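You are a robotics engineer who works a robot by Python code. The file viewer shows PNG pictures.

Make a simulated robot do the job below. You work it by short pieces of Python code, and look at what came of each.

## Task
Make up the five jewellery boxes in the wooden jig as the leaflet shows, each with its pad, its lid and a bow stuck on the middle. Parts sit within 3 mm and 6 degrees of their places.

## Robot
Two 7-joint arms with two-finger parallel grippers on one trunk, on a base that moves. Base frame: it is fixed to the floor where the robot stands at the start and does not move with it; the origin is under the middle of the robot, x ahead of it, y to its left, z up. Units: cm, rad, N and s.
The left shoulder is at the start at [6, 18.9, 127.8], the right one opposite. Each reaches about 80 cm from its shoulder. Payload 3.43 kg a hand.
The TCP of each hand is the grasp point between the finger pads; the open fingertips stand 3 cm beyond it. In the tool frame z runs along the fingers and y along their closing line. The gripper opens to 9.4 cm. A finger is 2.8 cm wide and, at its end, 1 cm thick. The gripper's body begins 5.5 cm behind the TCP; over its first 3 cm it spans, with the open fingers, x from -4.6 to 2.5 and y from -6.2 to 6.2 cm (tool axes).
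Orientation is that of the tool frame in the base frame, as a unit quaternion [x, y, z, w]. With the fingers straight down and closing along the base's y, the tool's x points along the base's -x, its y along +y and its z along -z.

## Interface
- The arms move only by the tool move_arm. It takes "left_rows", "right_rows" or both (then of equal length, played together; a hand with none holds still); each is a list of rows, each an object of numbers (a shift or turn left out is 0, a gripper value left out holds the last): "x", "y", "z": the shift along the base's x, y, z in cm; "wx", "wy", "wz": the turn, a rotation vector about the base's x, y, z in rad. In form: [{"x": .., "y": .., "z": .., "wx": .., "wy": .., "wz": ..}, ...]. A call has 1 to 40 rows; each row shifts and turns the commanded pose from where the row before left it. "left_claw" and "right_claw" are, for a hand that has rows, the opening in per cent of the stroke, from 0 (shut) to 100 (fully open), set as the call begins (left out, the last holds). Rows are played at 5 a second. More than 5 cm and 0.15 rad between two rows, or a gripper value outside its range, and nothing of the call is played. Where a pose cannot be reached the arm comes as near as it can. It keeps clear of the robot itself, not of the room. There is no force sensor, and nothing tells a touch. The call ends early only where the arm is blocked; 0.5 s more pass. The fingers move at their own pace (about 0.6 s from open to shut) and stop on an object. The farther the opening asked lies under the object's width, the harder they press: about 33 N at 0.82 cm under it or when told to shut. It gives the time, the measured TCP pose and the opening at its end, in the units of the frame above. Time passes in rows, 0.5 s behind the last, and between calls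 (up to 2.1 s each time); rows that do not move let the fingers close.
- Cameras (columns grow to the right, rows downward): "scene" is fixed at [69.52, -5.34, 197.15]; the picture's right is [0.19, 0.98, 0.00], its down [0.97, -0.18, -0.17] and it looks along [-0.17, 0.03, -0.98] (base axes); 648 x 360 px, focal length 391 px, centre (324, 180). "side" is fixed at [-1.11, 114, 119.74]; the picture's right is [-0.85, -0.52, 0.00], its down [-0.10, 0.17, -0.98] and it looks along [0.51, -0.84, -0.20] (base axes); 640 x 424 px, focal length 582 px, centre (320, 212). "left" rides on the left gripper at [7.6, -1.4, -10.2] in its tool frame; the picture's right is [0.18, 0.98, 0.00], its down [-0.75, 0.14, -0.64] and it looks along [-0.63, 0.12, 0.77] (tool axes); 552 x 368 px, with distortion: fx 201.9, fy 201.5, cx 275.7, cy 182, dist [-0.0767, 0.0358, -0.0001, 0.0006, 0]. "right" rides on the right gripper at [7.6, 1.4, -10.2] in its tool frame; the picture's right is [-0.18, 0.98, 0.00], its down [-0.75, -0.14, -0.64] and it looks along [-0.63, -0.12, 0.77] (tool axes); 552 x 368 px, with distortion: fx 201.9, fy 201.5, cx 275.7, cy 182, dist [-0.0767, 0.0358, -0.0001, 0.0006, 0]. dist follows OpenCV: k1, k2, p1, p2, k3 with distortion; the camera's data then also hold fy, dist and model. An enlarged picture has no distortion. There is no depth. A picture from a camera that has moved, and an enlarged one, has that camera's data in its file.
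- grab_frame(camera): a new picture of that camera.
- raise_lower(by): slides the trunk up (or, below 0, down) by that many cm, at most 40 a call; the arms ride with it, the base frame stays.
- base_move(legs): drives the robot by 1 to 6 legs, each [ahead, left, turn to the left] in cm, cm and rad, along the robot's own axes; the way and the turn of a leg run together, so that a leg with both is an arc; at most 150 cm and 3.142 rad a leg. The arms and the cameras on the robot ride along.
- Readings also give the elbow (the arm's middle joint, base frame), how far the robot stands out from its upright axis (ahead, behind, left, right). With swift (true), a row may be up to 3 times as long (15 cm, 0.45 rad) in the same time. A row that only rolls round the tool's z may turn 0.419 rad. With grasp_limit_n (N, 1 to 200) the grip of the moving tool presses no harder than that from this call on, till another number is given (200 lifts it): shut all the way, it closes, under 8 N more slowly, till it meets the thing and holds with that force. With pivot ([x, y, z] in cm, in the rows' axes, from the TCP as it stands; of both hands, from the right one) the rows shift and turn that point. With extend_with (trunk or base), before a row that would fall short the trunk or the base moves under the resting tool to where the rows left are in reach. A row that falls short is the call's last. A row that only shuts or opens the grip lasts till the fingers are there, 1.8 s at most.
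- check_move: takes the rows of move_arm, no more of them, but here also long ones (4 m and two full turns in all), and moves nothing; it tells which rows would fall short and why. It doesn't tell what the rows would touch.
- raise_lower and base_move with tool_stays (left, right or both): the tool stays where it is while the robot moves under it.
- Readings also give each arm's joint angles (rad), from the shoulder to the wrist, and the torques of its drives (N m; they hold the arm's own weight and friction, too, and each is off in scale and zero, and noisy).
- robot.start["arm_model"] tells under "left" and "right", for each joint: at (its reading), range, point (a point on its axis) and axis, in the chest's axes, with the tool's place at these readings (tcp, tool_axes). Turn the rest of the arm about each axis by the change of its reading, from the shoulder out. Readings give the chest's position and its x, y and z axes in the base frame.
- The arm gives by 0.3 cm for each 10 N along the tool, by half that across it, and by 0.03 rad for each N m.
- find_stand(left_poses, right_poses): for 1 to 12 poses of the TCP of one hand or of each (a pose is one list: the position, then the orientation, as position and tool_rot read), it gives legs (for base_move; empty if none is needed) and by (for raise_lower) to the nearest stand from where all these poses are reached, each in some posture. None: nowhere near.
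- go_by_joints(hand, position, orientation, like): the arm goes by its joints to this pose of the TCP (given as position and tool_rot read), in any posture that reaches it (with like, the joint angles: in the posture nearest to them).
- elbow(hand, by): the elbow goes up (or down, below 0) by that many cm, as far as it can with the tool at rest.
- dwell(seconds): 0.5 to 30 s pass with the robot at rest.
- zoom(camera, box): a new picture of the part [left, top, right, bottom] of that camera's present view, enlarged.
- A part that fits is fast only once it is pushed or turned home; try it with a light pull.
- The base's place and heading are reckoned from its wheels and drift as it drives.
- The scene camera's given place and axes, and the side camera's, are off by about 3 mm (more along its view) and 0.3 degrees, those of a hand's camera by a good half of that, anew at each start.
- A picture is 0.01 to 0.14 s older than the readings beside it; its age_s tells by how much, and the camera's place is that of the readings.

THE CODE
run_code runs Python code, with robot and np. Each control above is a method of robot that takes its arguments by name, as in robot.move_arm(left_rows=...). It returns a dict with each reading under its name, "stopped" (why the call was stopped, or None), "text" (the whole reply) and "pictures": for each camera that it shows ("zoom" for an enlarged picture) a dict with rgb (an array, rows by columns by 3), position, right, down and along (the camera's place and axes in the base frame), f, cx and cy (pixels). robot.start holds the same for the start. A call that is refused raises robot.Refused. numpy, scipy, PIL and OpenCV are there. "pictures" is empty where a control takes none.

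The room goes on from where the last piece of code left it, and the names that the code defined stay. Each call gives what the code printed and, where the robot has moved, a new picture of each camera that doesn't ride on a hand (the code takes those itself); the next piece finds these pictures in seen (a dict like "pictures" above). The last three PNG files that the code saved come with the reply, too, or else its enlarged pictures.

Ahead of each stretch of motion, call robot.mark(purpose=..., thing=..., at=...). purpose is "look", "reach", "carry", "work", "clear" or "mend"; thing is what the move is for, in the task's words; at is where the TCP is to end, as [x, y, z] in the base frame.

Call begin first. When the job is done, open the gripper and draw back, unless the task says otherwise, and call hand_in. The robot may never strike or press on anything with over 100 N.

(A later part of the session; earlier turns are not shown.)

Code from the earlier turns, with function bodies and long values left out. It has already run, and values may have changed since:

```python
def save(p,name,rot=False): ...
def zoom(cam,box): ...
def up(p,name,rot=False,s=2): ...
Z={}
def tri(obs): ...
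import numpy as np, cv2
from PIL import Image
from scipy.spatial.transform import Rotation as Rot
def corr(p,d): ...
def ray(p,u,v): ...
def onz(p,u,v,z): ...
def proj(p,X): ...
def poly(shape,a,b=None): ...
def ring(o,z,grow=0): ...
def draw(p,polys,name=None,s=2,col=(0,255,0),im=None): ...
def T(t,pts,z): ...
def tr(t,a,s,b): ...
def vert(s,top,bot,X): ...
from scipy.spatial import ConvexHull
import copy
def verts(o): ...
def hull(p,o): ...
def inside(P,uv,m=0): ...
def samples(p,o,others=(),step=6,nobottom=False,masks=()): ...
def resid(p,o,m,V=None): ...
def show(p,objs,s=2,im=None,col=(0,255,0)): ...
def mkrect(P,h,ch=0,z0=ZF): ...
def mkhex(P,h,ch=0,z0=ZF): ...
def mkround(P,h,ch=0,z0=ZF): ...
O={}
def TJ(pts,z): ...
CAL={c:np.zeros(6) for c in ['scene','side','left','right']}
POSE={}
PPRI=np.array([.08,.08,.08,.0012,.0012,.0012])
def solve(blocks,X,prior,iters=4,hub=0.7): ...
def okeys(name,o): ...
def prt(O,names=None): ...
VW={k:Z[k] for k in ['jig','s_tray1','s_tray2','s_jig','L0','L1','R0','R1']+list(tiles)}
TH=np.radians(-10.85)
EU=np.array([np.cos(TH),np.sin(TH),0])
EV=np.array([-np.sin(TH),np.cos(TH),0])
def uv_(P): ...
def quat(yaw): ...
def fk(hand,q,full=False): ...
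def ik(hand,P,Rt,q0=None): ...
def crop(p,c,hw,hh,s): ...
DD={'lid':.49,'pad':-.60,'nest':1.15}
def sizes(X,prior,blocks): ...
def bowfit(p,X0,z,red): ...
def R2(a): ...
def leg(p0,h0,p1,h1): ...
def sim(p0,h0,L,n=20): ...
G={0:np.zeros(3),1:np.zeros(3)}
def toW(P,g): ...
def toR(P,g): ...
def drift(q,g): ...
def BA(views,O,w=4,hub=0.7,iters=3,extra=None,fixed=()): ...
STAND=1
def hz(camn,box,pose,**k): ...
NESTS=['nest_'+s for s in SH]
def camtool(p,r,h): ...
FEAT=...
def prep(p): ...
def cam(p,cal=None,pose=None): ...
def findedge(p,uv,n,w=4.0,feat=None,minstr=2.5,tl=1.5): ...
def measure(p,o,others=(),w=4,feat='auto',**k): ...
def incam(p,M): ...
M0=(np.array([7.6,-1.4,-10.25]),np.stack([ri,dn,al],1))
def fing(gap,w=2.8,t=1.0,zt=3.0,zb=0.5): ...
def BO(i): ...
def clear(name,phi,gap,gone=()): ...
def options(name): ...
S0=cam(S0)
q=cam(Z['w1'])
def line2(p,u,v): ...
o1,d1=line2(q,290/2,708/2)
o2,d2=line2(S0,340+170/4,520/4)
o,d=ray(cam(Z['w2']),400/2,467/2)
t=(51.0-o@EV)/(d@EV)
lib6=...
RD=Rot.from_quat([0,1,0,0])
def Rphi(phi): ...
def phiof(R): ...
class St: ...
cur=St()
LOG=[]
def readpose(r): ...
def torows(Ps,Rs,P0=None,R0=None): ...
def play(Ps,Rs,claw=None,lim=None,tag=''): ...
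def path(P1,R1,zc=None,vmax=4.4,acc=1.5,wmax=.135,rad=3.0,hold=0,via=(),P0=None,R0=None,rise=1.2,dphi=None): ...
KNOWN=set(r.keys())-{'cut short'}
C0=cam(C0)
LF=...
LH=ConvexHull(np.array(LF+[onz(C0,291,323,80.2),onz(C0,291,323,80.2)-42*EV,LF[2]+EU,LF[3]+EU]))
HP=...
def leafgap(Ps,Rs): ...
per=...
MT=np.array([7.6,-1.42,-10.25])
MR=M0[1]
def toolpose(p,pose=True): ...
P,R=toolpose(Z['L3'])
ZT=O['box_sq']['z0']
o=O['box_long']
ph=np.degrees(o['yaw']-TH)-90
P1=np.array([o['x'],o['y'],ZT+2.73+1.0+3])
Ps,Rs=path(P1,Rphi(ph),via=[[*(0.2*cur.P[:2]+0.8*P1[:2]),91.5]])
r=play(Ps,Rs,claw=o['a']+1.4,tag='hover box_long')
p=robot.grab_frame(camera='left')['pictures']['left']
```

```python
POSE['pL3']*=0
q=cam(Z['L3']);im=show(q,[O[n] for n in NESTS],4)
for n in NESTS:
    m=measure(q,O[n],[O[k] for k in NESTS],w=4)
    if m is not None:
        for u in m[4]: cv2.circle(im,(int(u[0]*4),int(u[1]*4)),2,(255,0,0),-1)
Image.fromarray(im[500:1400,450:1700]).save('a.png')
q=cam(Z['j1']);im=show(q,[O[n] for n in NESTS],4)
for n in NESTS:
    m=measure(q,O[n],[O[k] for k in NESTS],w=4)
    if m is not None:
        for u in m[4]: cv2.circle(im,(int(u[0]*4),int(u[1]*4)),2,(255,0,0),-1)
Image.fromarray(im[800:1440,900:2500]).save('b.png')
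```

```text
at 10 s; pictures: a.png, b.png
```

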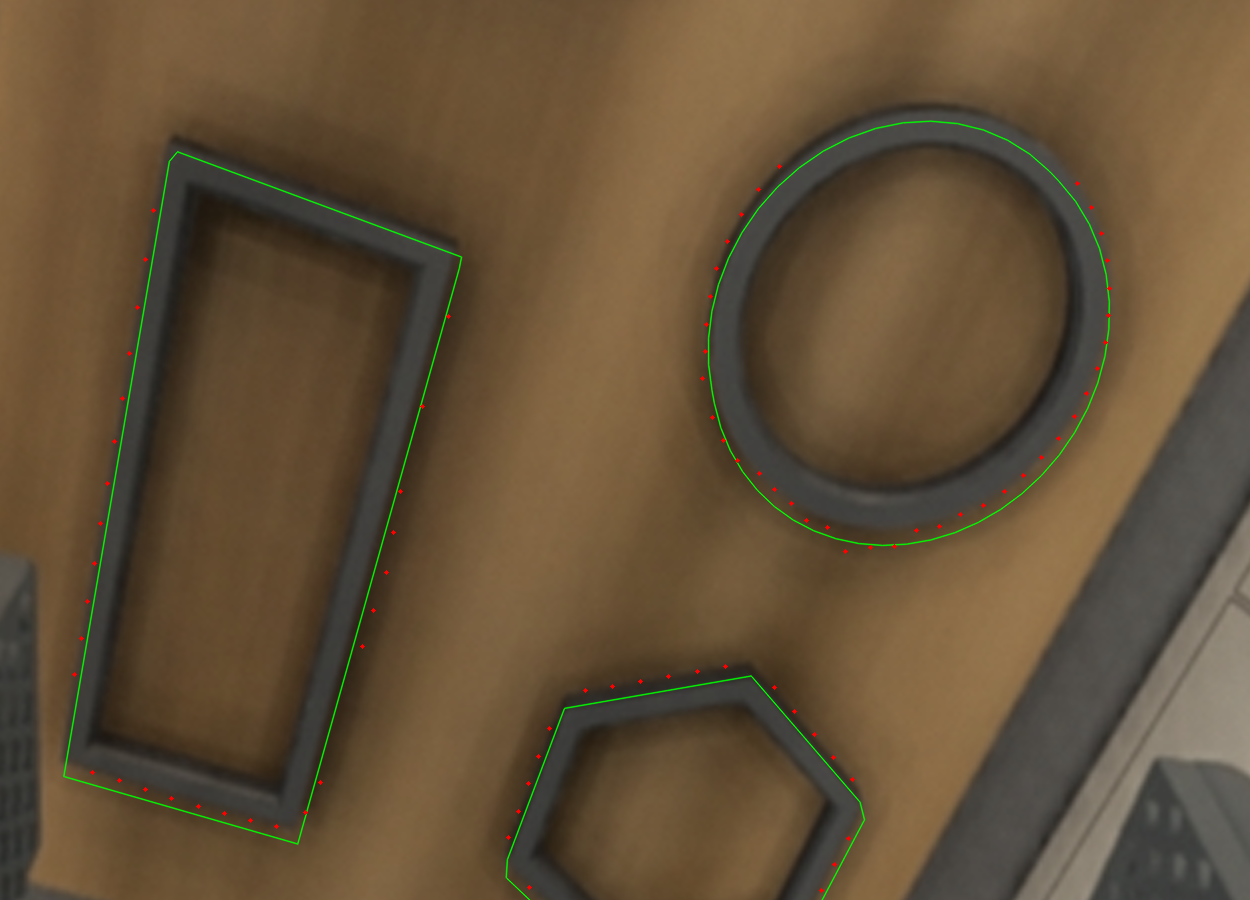

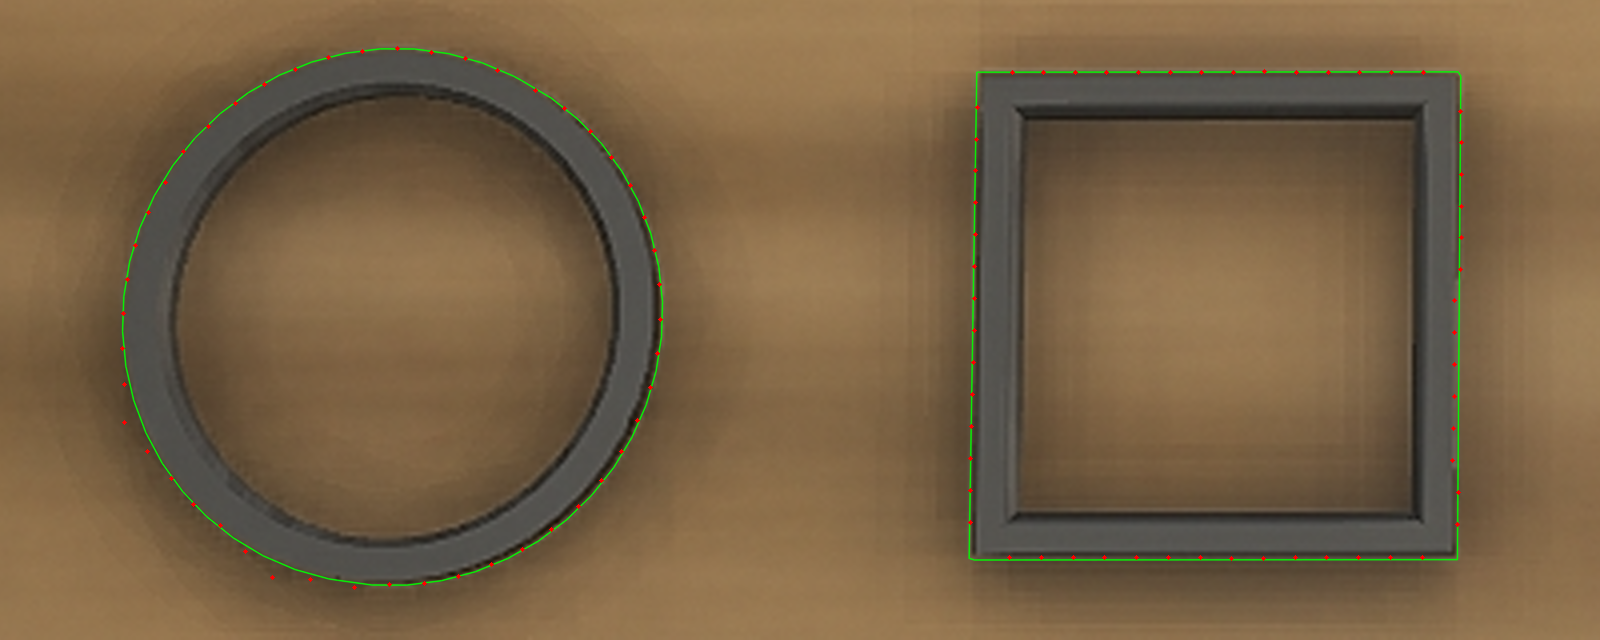

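```python
FEAT[('nest','wood')]=[-.7,0,.7];FEAT[('black','tray')]=[.45,-.25,-.85];FEAT[('cream','tray')]=[.8,.05,-.6];FEAT[('black','wood')]=[-.8,-.1,.55]
PPRI[:]=[.12,.12,.12,.002,.002,.002]
lib7=r'''
def box8(x0,x1,y0,y1,z0,z1): return np.array([[x,y,z] for x in (x0,x1) for y in (y0,y1) for z in (z0,z1)])
def handmasks(p,gap):
    q=corr(incam(p,(MT,MR)),CAL['left']);B=[box8(-2.5,2.45,-6.3,6.3,-7,-5.45)]
    for s in (-1,1):
        B+=[box8(-1.45,1.45,s*(gap/2-.02),s*(gap/2+1.05),0,3.03),box8(-1.55,1.55,s*(gap/2-.12),s*(gap/2+1.7),-4.3,.35),box8(-1.7,1.7,s*(gap/2),s*(gap/2+2),-5.5,-4)]
    out=[]
    for b in B:
        uv=proj(q,b);out.append(uv[ConvexHull(uv).vertices])
    return out
NP=[10]
def look(objs,boxes=([165,35,395,215],[0,0,276,200],[276,0,552,215])):
    NP[0]+=1;pk='p%d'%NP[0];POSE[pk]=np.zeros(6);V=[]
    for b in boxes:
        p=hz('left',list(b),pk,objs=list(objs));p['masks']=handmasks(p,cur.r['left_finger_gap']);V.append(p)
    return V
def loc(V,free=(),sched=((9,4),(6,2.5),(4,1.2),(3,.7),(2.5,.5)),skip=(),fpri=None,fixpose=False):
    """camera pose (and the poses of the free parts) from one look"""
    pk=V[0]['pose'];X0={}
    for n in free:
        for k in (fpri or {'x':.3,'y':.3,'yaw':.1}):
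            if k=='yaw' and O[n]['shape']=='round': continue
            X0[(n,k)]=float(O[n].get(k,0))
    for w,hub in sched:
        X={(pk,i):POSE[pk][i] for i in range(6)};prior={(pk,i):(0,PPRI[i]) for i in range(6)};blocks=[];info=[]
        if fixpose: prior={(pk,i):(POSE[pk][i],1e-5) for i in range(6)}
        for kk in X0: X[kk]=float(O[kk[0]].get(kk[1],0));prior[kk]=(X0[kk],(fpri or {'x':.3,'y':.3,'yaw':.1})[kk[1]])
        for p in V:
            q=cam(p);oth=[O[n] for n in p['objs']]
            for n in p['objs']:
                if n in skip or n in p.get('skip',()): continue
                o=O[n];m=measure(q,o,oth,w=w,nobottom=o.get('nobottom',False))
                if m is None: continue
                ks=[kk for kk in X0 if kk[0]==n];Vo=None if ks else verts(o)
                def fn(X,p=p,o=o,m=m,ks=ks,Vo=Vo):
                    oo=dict(o);oo.update({kk[1]:X[kk] for kk in ks})
                    return resid(cam(p,pose=np.array([X[(pk,i)] for i in range(6)])),oo,m,Vo)
                dist=np.linalg.norm(np.array([o['x'],o['y'],o['z0']])-q['position']);sg=np.hypot(.4,.012*p['f']/dist)
                blocks.append(([(pk,i) for i in range(6)]+ks,fn,min(1,14/len(m[0]))/sg**2));info.append(n)
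        sd,rs=solve(blocks,X,prior,2,hub)
        POSE[pk]=np.array([X[(pk,i)] for i in range(6)])
        for kk in X0: O[kk[0]][kk[1]]=X[kk]
    per={}
    for n,r in zip(info,rs): per.setdefault(n,[]).append(r)
    print(' loc',np.round(POSE[pk],3),'sd',np.round([sd[(pk,i)] for i in range(3)],3),{n:(len(np.concatenate(v)),round(float(np.median(np.abs(np.concatenate(v)))),2)) for n,v in per.items()})
    if X0: print(' moved',{kk:(round(X[kk]-X0[kk],3),round(float(sd[kk]),3)) for kk in X0})
    return toolpose(V[0])
def pic(p,name='a.png',s=2,objs=None,extra=()):
    im=show(cam(p),[O[n] for n in (objs or p['objs'])]+list(extra),s)
    Image.fromarray(im).save(name);return im
'''
open('lib7.py','w').write(lib7);exec(lib7)
def static(): return list(O)
V=look(static())
for i,p in enumerate(V): VW['H%d_%d'%(NP[0],i)]=p
P,R=loc(V);print(P-cur.P,(R*cur.R.inv()).as_rotvec())
for w,hub in [(7,4),(5,2),(4,1.5),(3,.7),(2.5,.5)]: sd,per,X=BA(VW,O,w,hub,2,sizes)
print(per,G,CAL,POSE,{t:X[(t,'d')] for t in DD});prt(O)
P,R=toolpose(V[0]);print(P-cur.P,(R*cur.R.inv()).as_rotvec())
im=pic(V[0],'a.png')
Image.fromarray(np.hstack([show(cam(p),O.values(),1) for p in V[1:]])).save('b.png')
```

```text
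loc [ 0.104  0.02   0.007 -0.001 -0.001 -0.   ] sd [0.009 0.015 0.008] {'lid_hex': (61, 0.38), 'box_long': (140, 0.25), 'pad_hex': (95, 0.37), 'lid_sq': (34, 0.57), 'box_rect': (16, 0.13), 'pad_sq': (67, 0.53), 'lid_round': (15, 1.12)}
[ 0.1813 -0.1201 -0.1081] [-0.0049  0.0022  0.0027]
{'jig': 0.08, 's_tray1': 0.2, 's_tray2': 0.17, 's_jig': 0.11, 'L0': 0.16, 'L1': 0.17, 'R0': 0.08, 'R1': 0.23, 't00': 0.26, 't01': 0.29, 't10': 0.18, 't11': 0.13, 't20': 0.16, 't21': 0.15, 'j1': 0.07, 's_bow': 0.39, 'L2': 0.12, 'R2': 0.06, 'L3': 0.13, 'R3': 0.07, 'H11_0': 0.19, 'H11_1': 0.24, 'H11_2': 0.14} {0: array([0., 0., 0.]), 1: array([-0.7171, -1.0594, -0.0152])} {'scene': array([ 0.1139,  0.0334,  0.1028, -0.0009, -0.0005,  0.0053]), 'side': array([ 0.2279,  0.0628, -0.151 , -0.0016,  0.0016, -0.0019]), 'left': array([-0.0316,  0.0556,  0.0381, -0.0024, -0.0004,  0.    ]), 'right': array([ 0.0061,  0.0138,  0.0172, -0.    ,  0.0013,  0.001 ])} {'pL0': array([-0.0661, -0.0817,  0.1032,  0.0003, -0.0008, -0.0002]), 'pR0': array([ 0.0535,  0.0026,  0.0472,  0.0002, -0.0003, -0.0004]), 'pL1': array([-0.0143, -0.0217, -0.0259, -0.0002,  0.0003, -0.0001]), 'pR1': array([-0.001 , -0.0039, -0.0459,  0.0001,  0.0006,  0.0006]), 'pL3': array([ 0.0015,  0.1298,  0.0073, -0.002 ,  0.0003,  0.0004]), 'pR3': array([-0.0472,  0.013 ,  0.0049, -0.0003,  0.0006,  0.0005]), 'p11': array([ 0.052 ,  0.021 , -0.0709,  0.0003, -0.0001, -0.0001])} {'lid': np.float64(0.5247906628501062), 'pad': np.float64(-0.6001176956476939), 'nest': np.float64(1.2074382151732421)}
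lid_sq      x 60.59 y 1.10 yaw 75.8 a 5.13 b 5.12 z0 80.47 h 1.40 ch 0.00
box_rect    x 60.89 y 9.40 yaw -28.0 a 5.28 b 7.21 z0 80.47 h 2.73 ch 0.00
lid_long    x 64.94 y 23.54 yaw -36.8 a 3.91 b 10.52 z0 80.47 h 1.40 ch 0.00
pad_rect    x 66.11 y 34.04 yaw -30.7 a 4.68 b 6.61 z0 80.47 h 2.05 ch 0.13
pad_sq      x 67.88 y 8.14 yaw -80.1 a 4.00 b 4.00 z0 80.47 h 2.05 ch 0.13
lid_round   x 73.22 y 16.12 yaw 0.0 a 5.73 b 0.00 z0 80.47 h 1.39 ch 0.00
lid_hex     x 74.84 y 3.05 yaw 7.5 a 5.53 b 0.00 z0 80.47 h 1.40 ch 0.00
box_hex     x 78.44 y 25.10 yaw 26.3 a 5.00 b 0.00 z0 80.47 h 2.73 ch 0.00
box_round   x 75.54 y 33.80 yaw 0.0 a 5.21 b 0.00 z0 80.47 h 2.73 ch 0.00
box_sq      x 82.33 y 33.52 yaw -12.7 a 4.60 b 4.60 z0 80.47 h 2.73 ch 0.00
pad_long    x 85.55 y -2.35 yaw -84.5 a 2.79 b 9.40 z0 80.47 h 2.05 ch 0.13
box_long    x 84.58 y 9.55 yaw 2.8 a 3.39 b 10.00 z0 80.47 h 2.74 ch 0.00
pad_hex     x 91.97 y 14.23 yaw -5.3 a 4.40 b 0.00 z0 80.47 h 2.05 ch 0.13
lid_rect    x 89.14 y 25.39 yaw -88.2 a 5.81 b 7.73 z0 80.47 h 1.39 ch 0.00
pad_round   x 95.19 y 31.41 yaw 0.0 a 4.61 b 0.00 z0 80.47 h 2.05 ch 0.13
nest_long   x 49.17 y -26.83 yaw -10.9 a 4.60 b 11.21 z0 82.04 h 0.69 ch 0.00
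nest_rect   x 51.88 y -12.77 yaw -11.0 a 6.49 b 8.42 z0 82.04 h 0.69 ch 0.00
nest_sq     x 61.80 y -12.13 yaw -10.9 a 5.81 b 5.81 z0 82.04 h 0.69 ch 0.00
nest_hex    x 58.00 y -31.80 yaw -11.0 a 6.21 b 0.00 z0 82.04 h 0.69 ch 0.00
nest_round  x 59.90 y -21.97 yaw 0.0 a 6.41 b 0.00 z0 82.04 h 0.69 ch 0.00
[ 0.1089 -0.1317 -0.0561] [-0.0036  0.0017  0.003 ]
at 10 s; pictures: a.png, b.png
```

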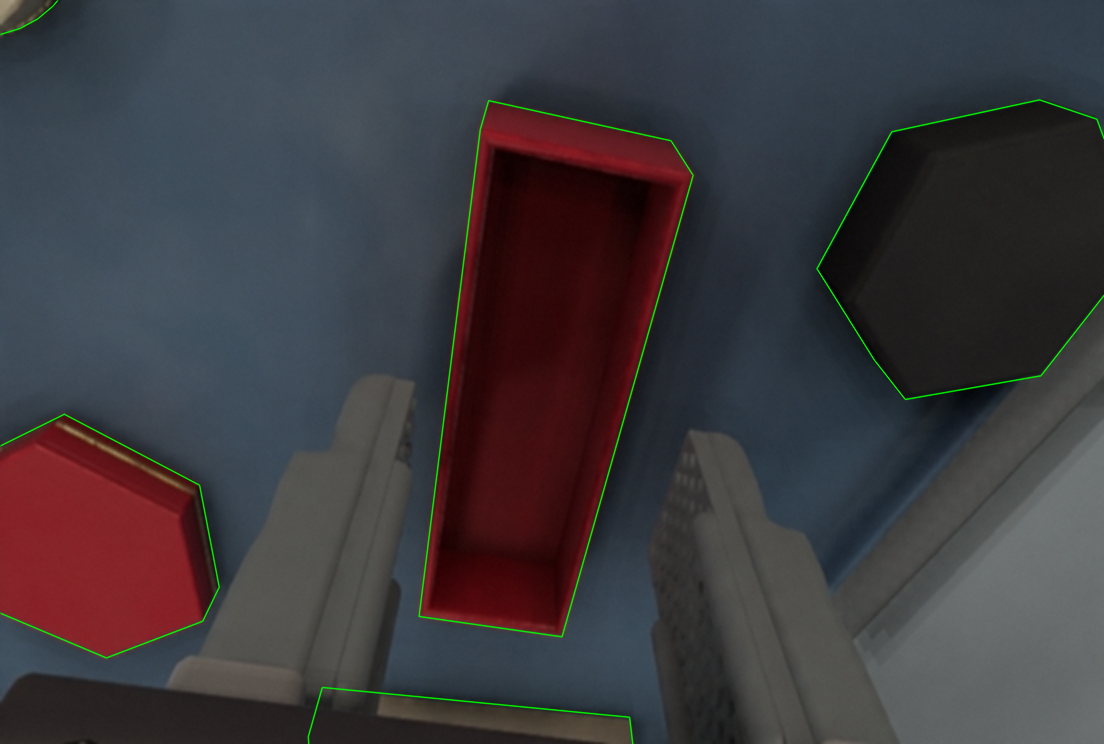

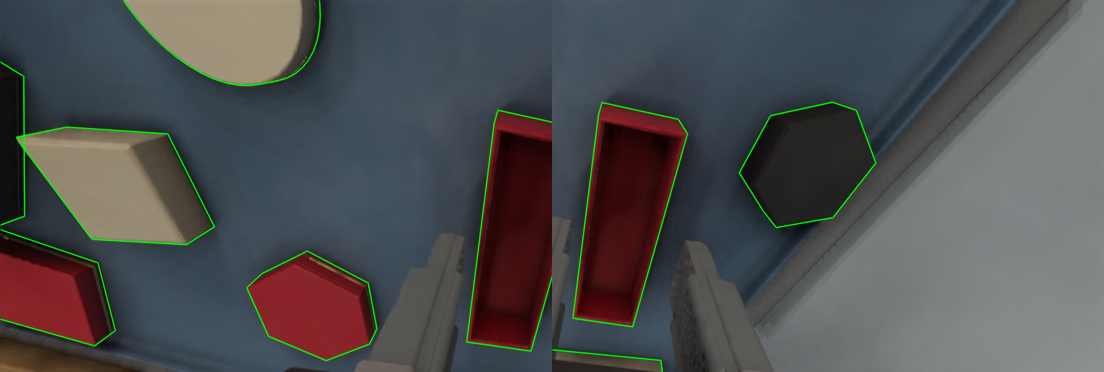

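```python
def sidepic(P,R,gap,name='a.png',objs=None,s=2):
    S=cam(Z['s_bow']);c=proj(dict(S,f=582,cx=320,cy=212),P-[0,0,2])[0]
    p=zoom('side',[int(c[0]-53),int(c[1]-35),int(c[0]+53),int(c[1]+35)]);p['cam']='side';q=cam(p)
    im=show(q,objs or [],s)
    draw(q,[R.apply(F)+P for F in fing(gap)],name,s,(255,255,0),im);return p
ps=sidepic(P,R,4.73,objs=[O['box_long']])
q=corr(incam(V[0],(MT,MR)),CAL['left']);im=draw(q,fing(4.73),None,4);Image.fromarray(im[650:1368,550:1750]).save('b.png')
```

```text
at 10 s; pictures: a.png, b.png
```

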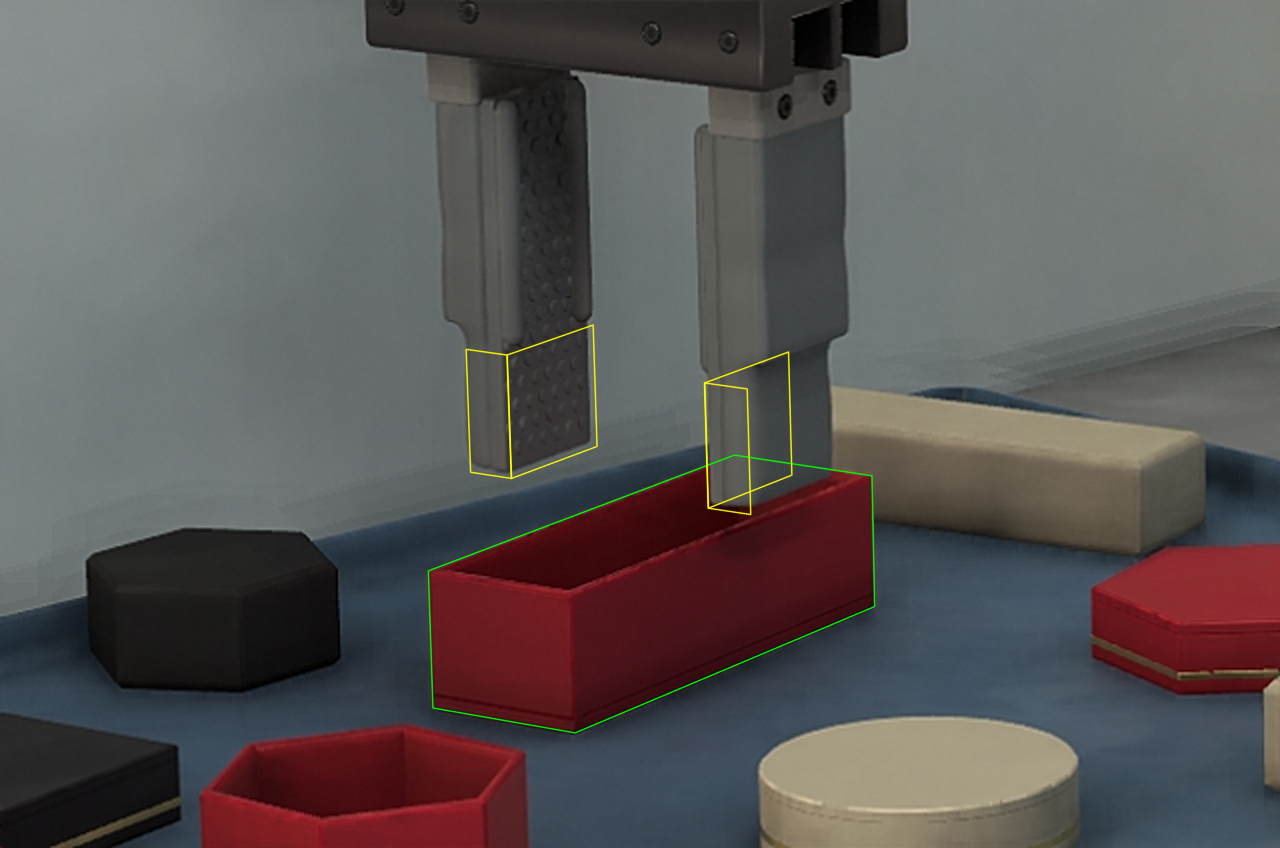

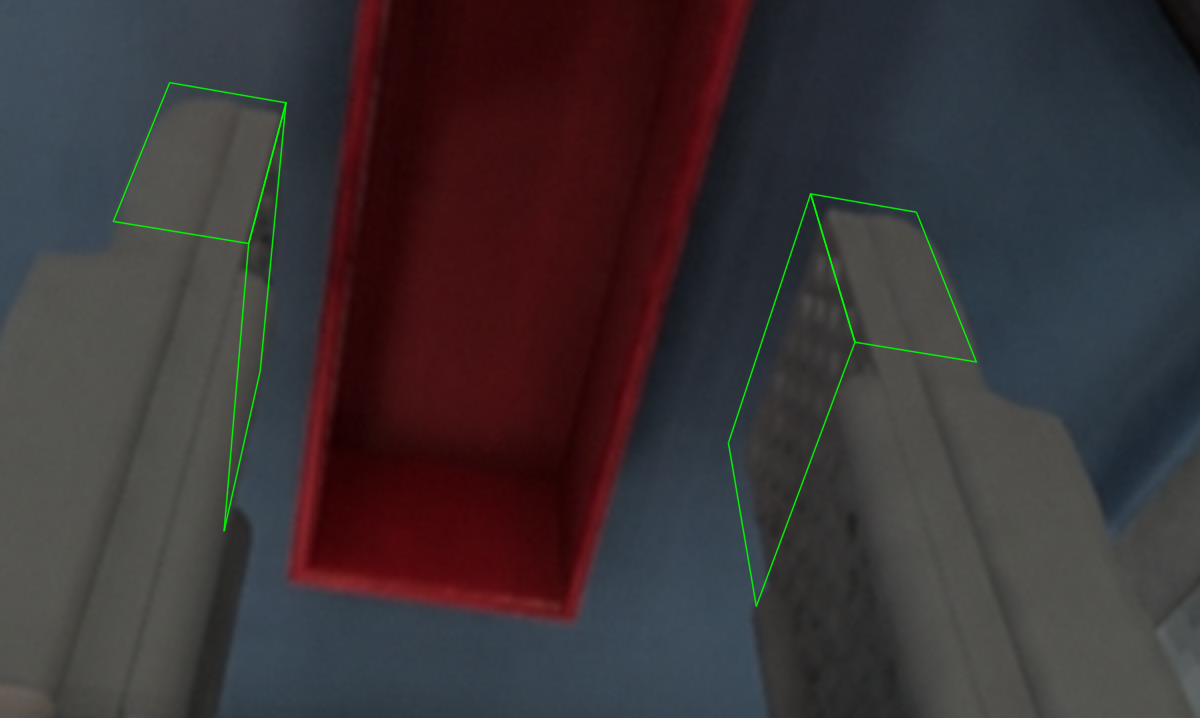

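```python
MT=np.array([7.6,-1.47,-10.17])
KNOWN|={"left joints allow a turn about the tool's z of"}
def mark(purpose,thing,P): robot.mark(purpose=purpose,thing=thing,at=[float(a) for a in toR(P,G[STAND])])
def line(P1,R1,n,hold=0,end=0):
    P0,R0=cur.P,cur.R;rv=(R1*R0.inv()).as_rotvec();t=np.arange(1,n+1)/n;s=t*t*(3-2*t)*.5+.5*t;h=np.minimum(1,s*1.8)
    d=np.array(P1)-P0
    return [P0]*hold+[P0+d*[a,a,b] for a,b in zip(h,s)]+[np.array(P1)]*end,[R0]*hold+[Rot.from_rotvec(rv*a)*R0 for a in h]+[R1]*end
def grip(lim,tag='grip'): return play([cur.P],[cur.R],claw=0,lim=lim,tag=tag)
def inhand(o,P,R):
    return R.inv().apply(np.array([o['x'],o['y'],o['z0']])-P),np.degrees(o['yaw']-TH)-phiof(R)
cur.P,cur.R=toolpose(V[0]);ZT=O['box_sq']['z0'];o=O['box_long']
P1=np.array([o['x'],o['y'],ZT+1.25+3]);R1=Rphi(np.degrees(o['yaw']-TH)-90)
mark('reach','long red box',P1)
play(*line(P1,R1,3),tag='down');r=grip(15)
V=look(static());P,R=loc(V,free=['box_long']);print(P-cur.P,(R*cur.R.inv()).as_rotvec(),inhand(o,P,R))
pic(V[0]);ps=sidepic(P,R,r['left_finger_gap'],'b.png',[o])
```

```text
down t=10.7 rows 3 read-aim [-0.27  0.02 -0.01] rot [ 0.0042  0.0015 -0.0027] gap 4.73 trunk 120.2  
grip t=11.9 rows 1 read-aim [-0.21 -0.13 -0.04] rot [ 0.0043 -0.0013 -0.0027] gap 3.29 trunk 120.2  
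 loc [ 0.093 -0.161 -0.046 -0.002 -0.001 -0.   ] sd [0.011 0.015 0.008] {'lid_hex': (48, 0.1), 'box_long': (70, 0.17), 'pad_hex': (99, 0.22), 'lid_sq': (17, 0.27), 'pad_sq': (52, 0.33), 'lid_round': (22, 0.27)}
 moved {('box_long', 'x'): (np.float64(-0.161), 0.008), ('box_long', 'y'): (np.float64(-0.058), 0.005), ('box_long', 'yaw'): (np.float64(-0.004), 0.002)}
[-0.1835 -0.0595  0.0102] [ 0.0029 -0.0018 -0.0019] (array([-0.0118,  0.0145,  4.2603]), np.float64(89.90124239238384))
at 12 s; pictures: scene, side, a.png, b.png
```

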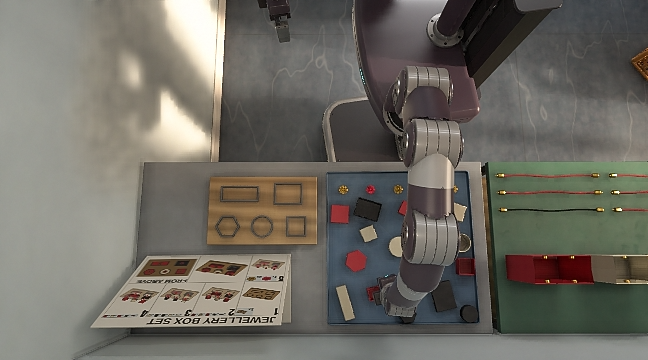

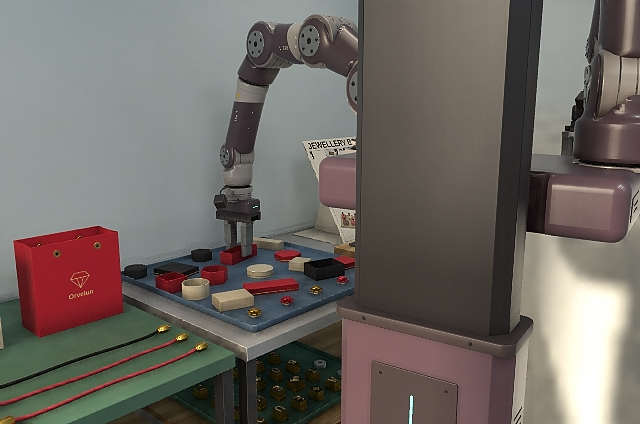

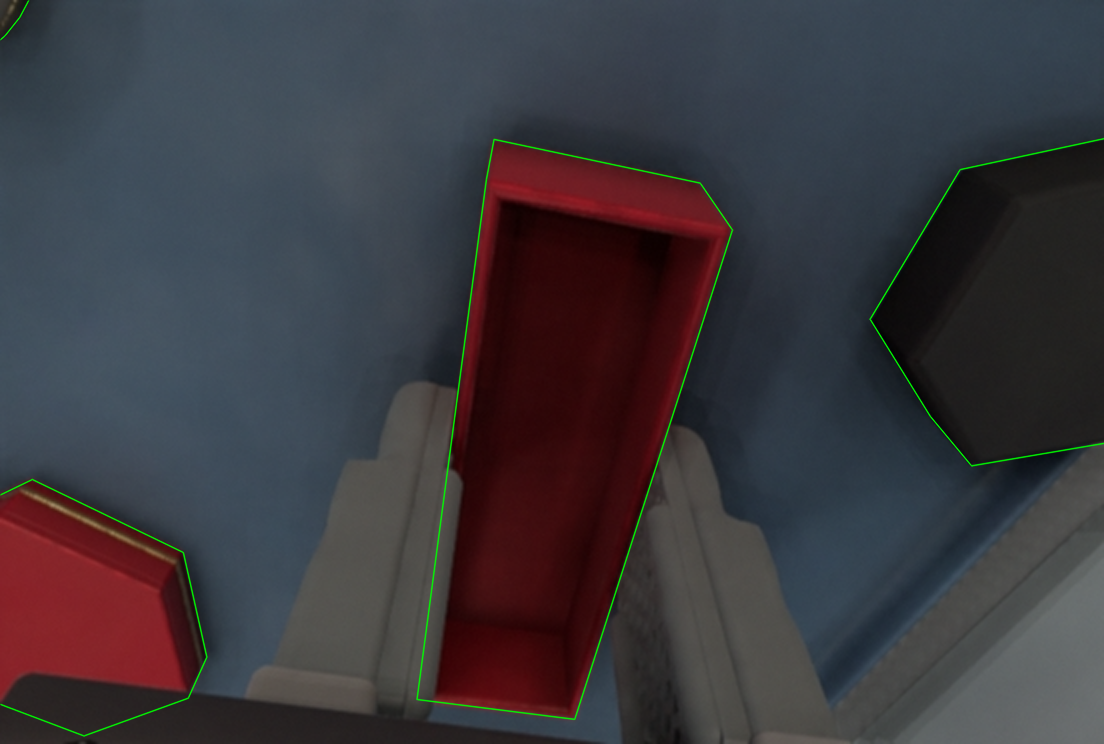

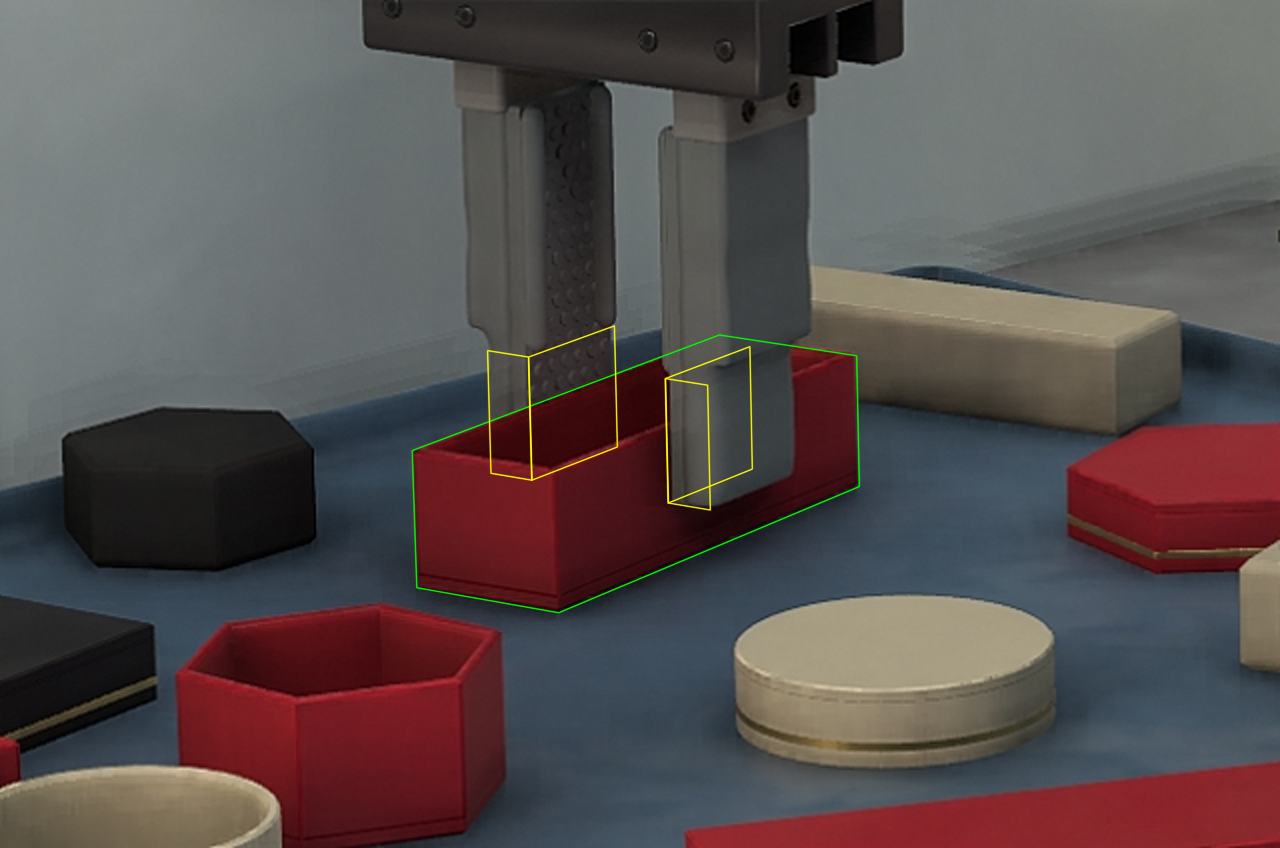

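```python
lib8=r'''
FEAT[('red','wood')]=[.75,-.75,0];FEAT[('red','any')]=[.75,-.75,0];FEAT[('cream','any')]=[0,.6,.6];FEAT[('black','any')]=[[-.6,-.55,-.55]]
HELD={}
def hcam(p):
    prep(p);return corr(incam(p,(RD.apply(MT),RD.as_matrix()@MR)),CAL['left'])
def tohand(o,P,R):
    Hh=R*RD.inv();c=Hh.inv().apply(np.array([o['x'],o['y'],o['z0']+o['h']/2])-P)
    Ro=Hh.inv()*Rot.from_rotvec([o.get('tx',0),o.get('ty',0),0])*Rot.from_euler('z',o['yaw'])
    return _mk(o,c,Ro)
def _mk(o,c,Ro):
    z=Ro.apply([0,0,1]);t=np.array([-z[1],z[0],0]);x=(Rot.from_rotvec(t).inv()*Ro).apply([1,0,0])
    return dict(o,x=c[0],y=c[1],z0=c[2]-o['h']/2,yaw=np.arctan2(x[1],x[0]),tx=t[0],ty=t[1])
def toworld(h,P,R):
    Hh=R*RD.inv();c=Hh.apply([h['x'],h['y'],h['z0']+h['h']/2])+P
    return _mk(h,c,Hh*Rot.from_rotvec([h.get('tx',0),h.get('ty',0),0])*Rot.from_euler('z',h['yaw']))
def fitheld(V,h,pri={'x':.1,'y':.05,'yaw':.02},feat='auto',sched=((4,1.5),(3,.7),(2.5,.5)),nobottom=False):
    h=dict(h,bg='any');X0={k:float(h.get(k,0)) for k in pri if not(k=='yaw' and h['shape']=='round')};X=dict(X0)
    for w,hub in sched:
        blocks=[]
        for p in V:
            q=hcam(p);q['masks']=p['hmasks'];m=measure(q,h,w=w,feat=feat,nobottom=nobottom)
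            if m is None: continue
            blocks.append((list(X),lambda X,q=q,m=m:resid(q,dict(h,**X),m),min(1,14/len(m[0]))/.5**2))
        sd,rs=solve(blocks,X,{k:(X0[k],pri[k]) for k in X},2,hub);h.update(X)
    print(' held moved',{k:(round(float(X[k]-X0[k]),3),round(float(sd[k]),3)) for k in X},'res',[(len(r),round(float(np.median(np.abs(r))),2)) for r in rs])
    return h
def lookheld(objs,h,**k):
    V=look(objs,**k)
    for p in V:
        p['hmasks']=list(p['masks']);uv,hh=hull(hcam(p),h);p['masks']=p['masks']+[uv[hh]]
    return V
def aim(h,t,zbot,phi0,sym):
    """tool pose that puts held part h level over target t with its underside at zbot"""
    if t['shape']=='round': yaw=np.radians(phi0)+TH+h['yaw']
    else:
        yaw=t['yaw'];yaw+=sym*np.round((np.radians(phi0)+TH+h['yaw']-yaw)/sym)
    Hh=Rot.from_euler('z',yaw)*(Rot.from_rotvec([h.get('tx',0),h.get('ty',0),0])*Rot.from_euler('z',h['yaw'])).inv()
    P=np.array([t['x'],t['y'],zbot+h['h']/2])-Hh.apply([h['x'],h['y'],h['z0']+h['h']/2])
    return P,Hh*RD
SYM={'long':np.pi,'rect':np.pi,'sq':np.pi/2,'hex':np.pi/3,'round':1}
def err(w,t,s):
    d=uv_([w['x']-t['x'],w['y']-t['y']]);a=0 if s=='round' else (w['yaw']-t['yaw']+SYM[s]/2)%SYM[s]-SYM[s]/2
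    print(' ERR du %.3f dv %.3f yaw %.2f deg  tilt %.4f %.4f  underside %.2f over target top'%(d[0],d[1],np.degrees(a),w['tx'],w['ty'],w['z0']-t['z0']-t['h']))
    return d,a
def pich(p,h,name='a.png',s=2,objs=None):
    im=show(cam(p),[O[n] for n in (objs or p['objs'])],s);show(hcam(p),[h],s,im,(255,255,0));Image.fromarray(im).save(name);return im
'''
open('lib8.py','w').write(lib8);exec(lib8)
name='box_long';h=tohand(O[name],P,R);print({k:round(float(h[k]),3) for k in ('x','y','z0','yaw','tx','ty')})
held=O.pop(name);cur.P,cur.R=P,R
for vn,p in VW.items():
    if 'objs' not in p: p['objs']=list(O)+[name]
O0=copy.deepcopy(O);O0[name]=dict(held,x=84.58,y=9.55,yaw=np.radians(2.8))
t=O['nest_long'];P1,R1=aim(h,t,t['z0']+t['h']+.5,-90,np.pi)
mark('carry','long red box',P1-[0,0,1.2])
Ps,Rs=path(P1,R1,zc=P1[2]+2.6,rad=2.0,rise=2.8);print(leafgap(Ps,Rs));print(np.round(np.array(Ps),1))
```

```text
{'x': 0.008, 'y': 0.017, 'z0': -4.26, 'yaw': 1.569, 'tx': -0.002, 'ty': -0.003}
2.085894672406905
[[ 84.4   9.5  85.5]
 [ 84.4   9.5  87.6]
 [ 82.8   7.8  89.9]
 [ 79.8   4.7  90.1]
 [ 76.8   1.6  90.1]
 [ 73.8  -1.5  90.1]
 [ 70.7  -4.6  90.1]
 [ 67.7  -7.7  90.1]
 [ 64.7 -10.8  90.1]
 [ 61.7 -13.9  90.1]
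 [ 58.7 -17.   90.1]
 [ 55.7 -20.1  90.1]
 [ 52.7 -23.2  90.1]
 [ 50.2 -25.8  89.7]
 [ 49.2 -26.8  88.2]
 [ 49.1 -26.8  87.5]]
at 12 s; pictures: none, as the robot has not moved
```

```python
def UV(u,v,z): return u*EU+v*EV+[0,0,z]
def safepath(P1,R1,zc,**k):
    Ps,Rs=path(P1,R1,zc=zc,**k)
    for u in (66,64,62,60):
        if leafgap(Ps,Rs)>2.8: break
        Ps,Rs=path(P1,R1,zc=zc,via=[UV(u,3.0,zc)],**k)
    print(' leaflet gap %.1f'%leafgap(Ps,Rs))
    return Ps,Rs
Ps,Rs=safepath(P1,R1,P1[2]+3,rad=2.0,rise=2.8)
print(robot.check_move(left_rows=torows(Ps,Rs))['text'])
r=play(Ps,Rs,tag='carry')
V=lookheld(list(O),h);P,R=loc(V);print(P-cur.P,(R*cur.R.inv()).as_rotvec())
h2=fitheld(V,h);err(toworld(h2,P,R),t,'long');pich(V[0],h2)
Image.fromarray(np.hstack([pich(p,h2,'b.png',1) for p in V[1:]])).save('b.png')
```

```text
leaflet gap 3.1
every row is in reach
carry t=16.2 rows 16 read-aim [ 0.06 -0.05 -0.02] rot [ 0.0042 -0.0025 -0.0003] gap 3.29 trunk 120.2  
 loc [ 0.028  0.029  0.16  -0.001 -0.     0.002] sd [0.024 0.018 0.015] {'nest_long': (55, 0.09), 'nest_hex': (67, 0.07), 'nest_round': (67, 0.09)}
[ 0.0975 -0.0016  0.0082] [ 0.0027 -0.0028  0.0032]
 held moved {'x': (-0.003, 0.003), 'y': (-0.009, 0.006), 'yaw': (-0.001, 0.002)} res [(30, 0.24), (13, 0.12), (27, 0.16)]
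 ERR du 0.094 dv 0.029 yaw 0.15 deg  tilt 0.0027 -0.0028  underside 0.51 over target top
at 16 s; pictures: scene, side, a.png, b.png
```

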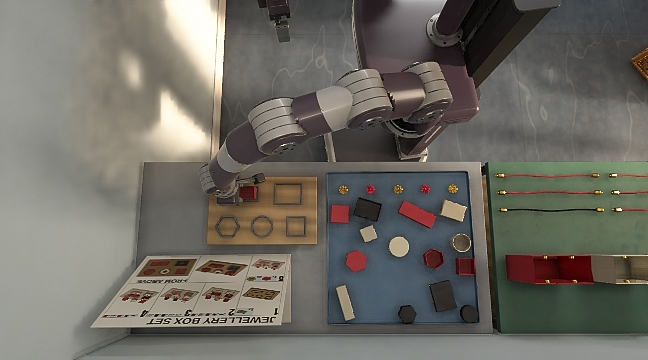

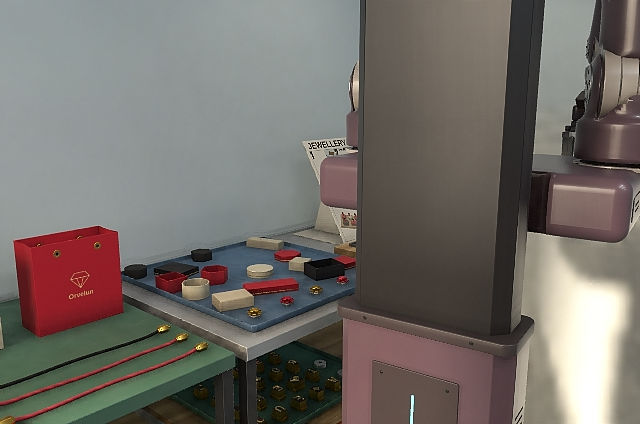

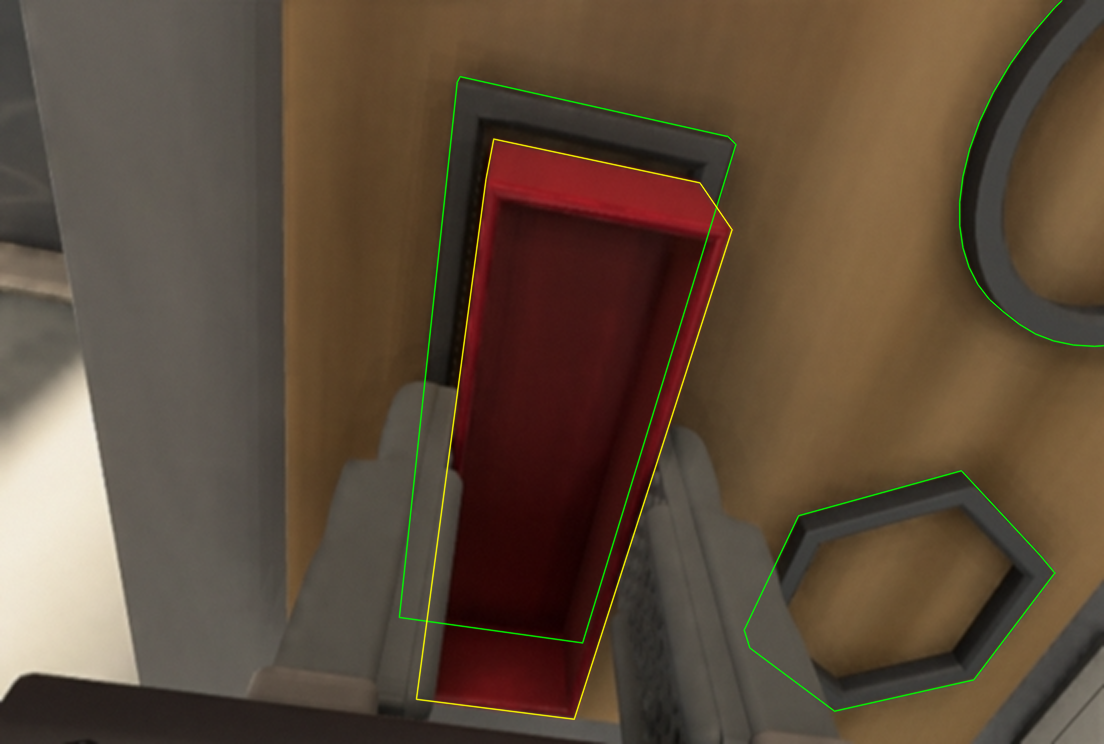

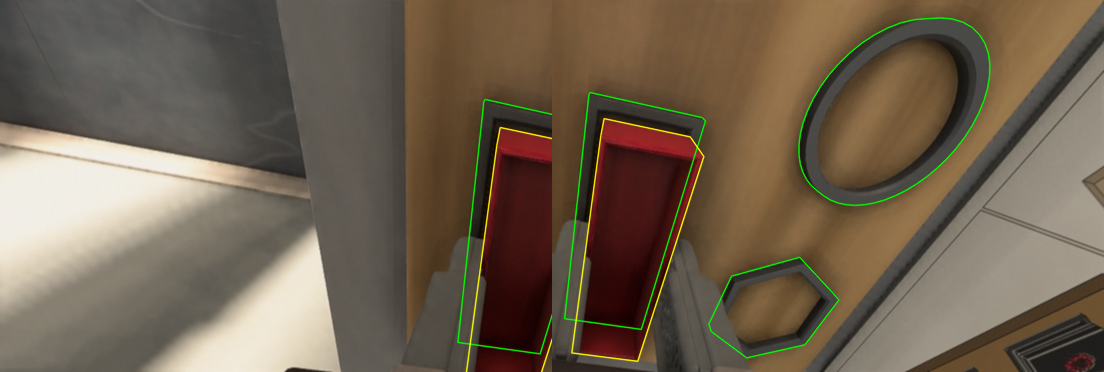

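```python
h=h2;cur.P,cur.R=P,R
P1,R1=aim(h,t,t['z0'],-90,np.pi)
r=play(*line(P1,R1,4),tag='in')
V=lookheld(list(O),h);P,R=loc(V);print(P-cur.P,(R*cur.R.inv()).as_rotvec())
h2=fitheld(V,h);err(toworld(h2,P,R),t,'long');pich(V[0],h2)
print(r['left_joint torques'],LOG[-2][5]['left_joint torques'])
```

```text
in t=17.4 rows 4 read-aim [-0.01 -0.05  0.04] rot [-0.0039  0.0012 -0.0093] gap 3.29 trunk 120.2  
 loc [-0.067  0.02   0.097  0.     0.     0.001] sd [0.021 0.015 0.015] {'nest_long': (52, 0.08), 'nest_hex': (73, 0.07), 'nest_round': (66, 0.11)}
[ 0.0188 -0.024   0.0067] [-0.0044 -0.0016 -0.0055]
 held moved {'x': (0.026, 0.004), 'y': (0.005, 0.006), 'yaw': (0.0, 0.002)} res [(30, 0.37), (13, 0.22), (27, 0.31)]
 ERR du 0.034 dv -0.058 yaw -0.31 deg  tilt -0.0044 -0.0016  underside -0.68 over target top
[-1.4, -14.49, -7.74, -2.51, -0.01, -0.22, 0.19] [-1.11, -14.42, -7.84, -2.61, -0.11, 0.03, 0.29]
at 17 s; pictures: scene, side, a.png
```

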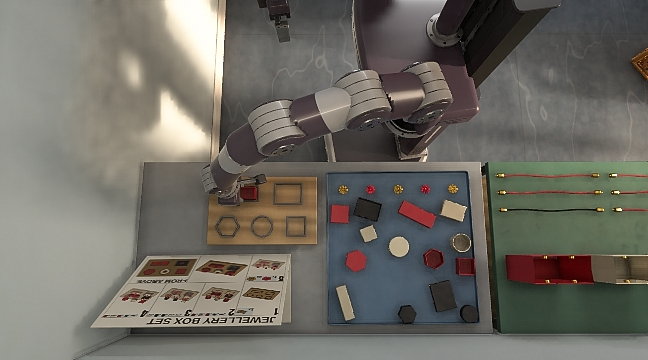

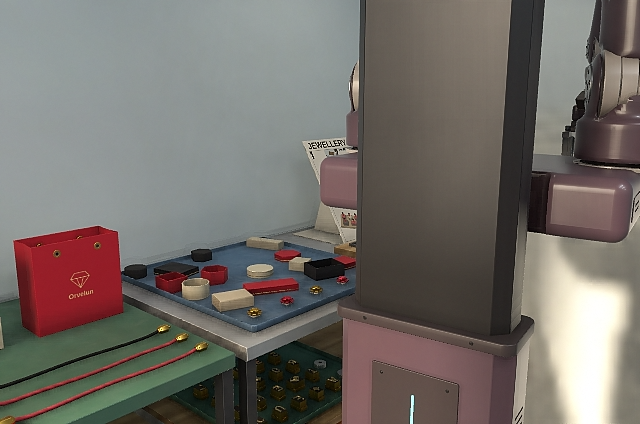

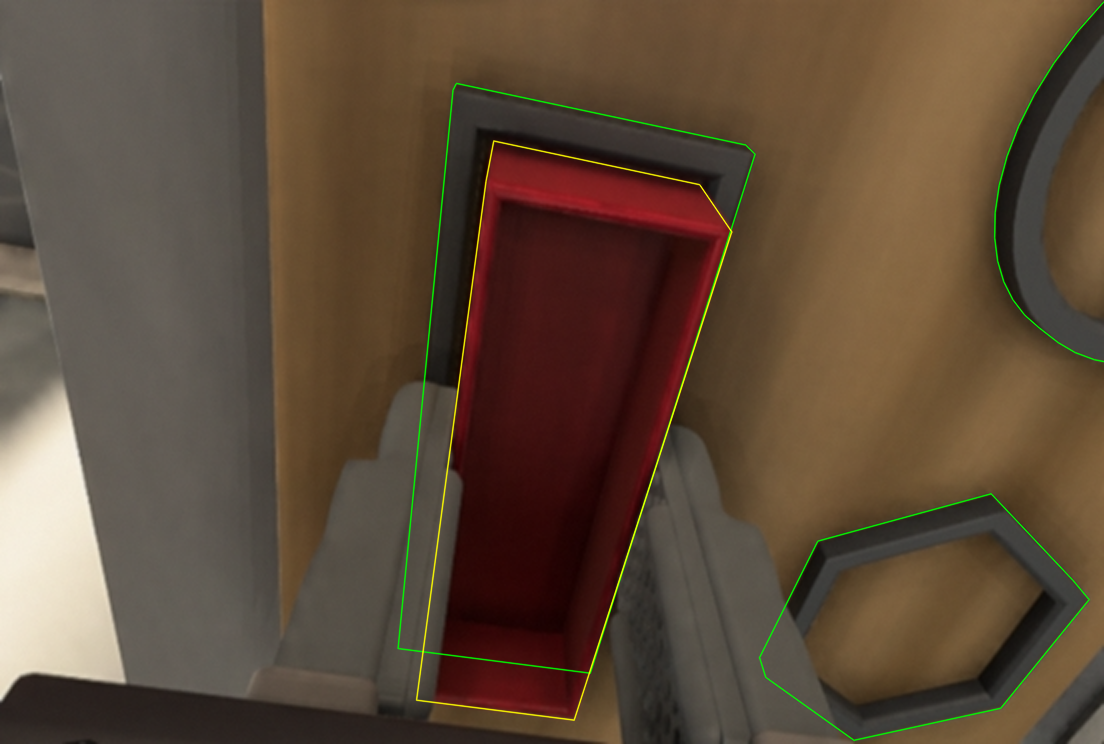

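```python
def force(r,r0):
    q=np.array(r['left_joint angles']);Pt,Rt,pts,ax=fk('left',q,True)
    Jm=np.array([np.cross(a,Pt-p) for a,p in zip(ax,pts)])/100
    dt=np.array(r['left_joint torques'])-np.array(r0['left_joint torques'])
    F=np.linalg.lstsq(Jm[:6],dt[:6],rcond=None)[0];F=Rot.from_euler('z',r['robot x, y, heading'][2]).apply(F)
    print(' dtau',np.round(dt,2),'push u,v,z',np.round([F@EU,F@EV,F[2]],1));return F
r0=r;h=h2;Pseat=P.copy();cur.P=P;cur.R=R
mark('work','long red box',P-[0,0,.3])
r=play(*line(cur.P-[0,0,.35],cur.R,2),tag='press');force(r,r0)
V=lookheld(list(O),h);P,R=loc(V);print(P-cur.P,(R*cur.R.inv()).as_rotvec())
h2=fitheld(V,h,pri={'x':.03,'y':.03,'yaw':.01,'z0':.3});err(toworld(h2,P,R),t,'long');pich(V[0],h2)
```

```text
press t=18.0 rows 2 read-aim [-0.07 -0.04  0.35] rot [ 0.0014 -0.0016 -0.0009] gap 3.29 trunk 120.2  
 dtau [-0.63  3.32  1.42  0.34  0.2  -0.21  0.04] push u,v,z [-0.4 -2.9 -8.3]
 loc [ 0.03  -0.081  0.035 -0.001  0.     0.001] sd [0.021 0.015 0.015] {'nest_long': (52, 0.08), 'nest_hex': (74, 0.09), 'nest_round': (66, 0.08)}
[-0.0369 -0.0225  0.3087] [ 0.0018 -0.0044  0.0004]
 held moved {'x': (0.018, 0.007), 'y': (0.007, 0.008), 'yaw': (0.002, 0.002), 'z0': (-0.076, 0.033)} res [(30, 0.15), (13, 0.11), (27, 0.14)]
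 ERR du 0.021 dv -0.098 yaw -0.15 deg  tilt -0.0026 -0.0060  underside -0.80 over target top
at 18 s; pictures: scene, side, a.png
```

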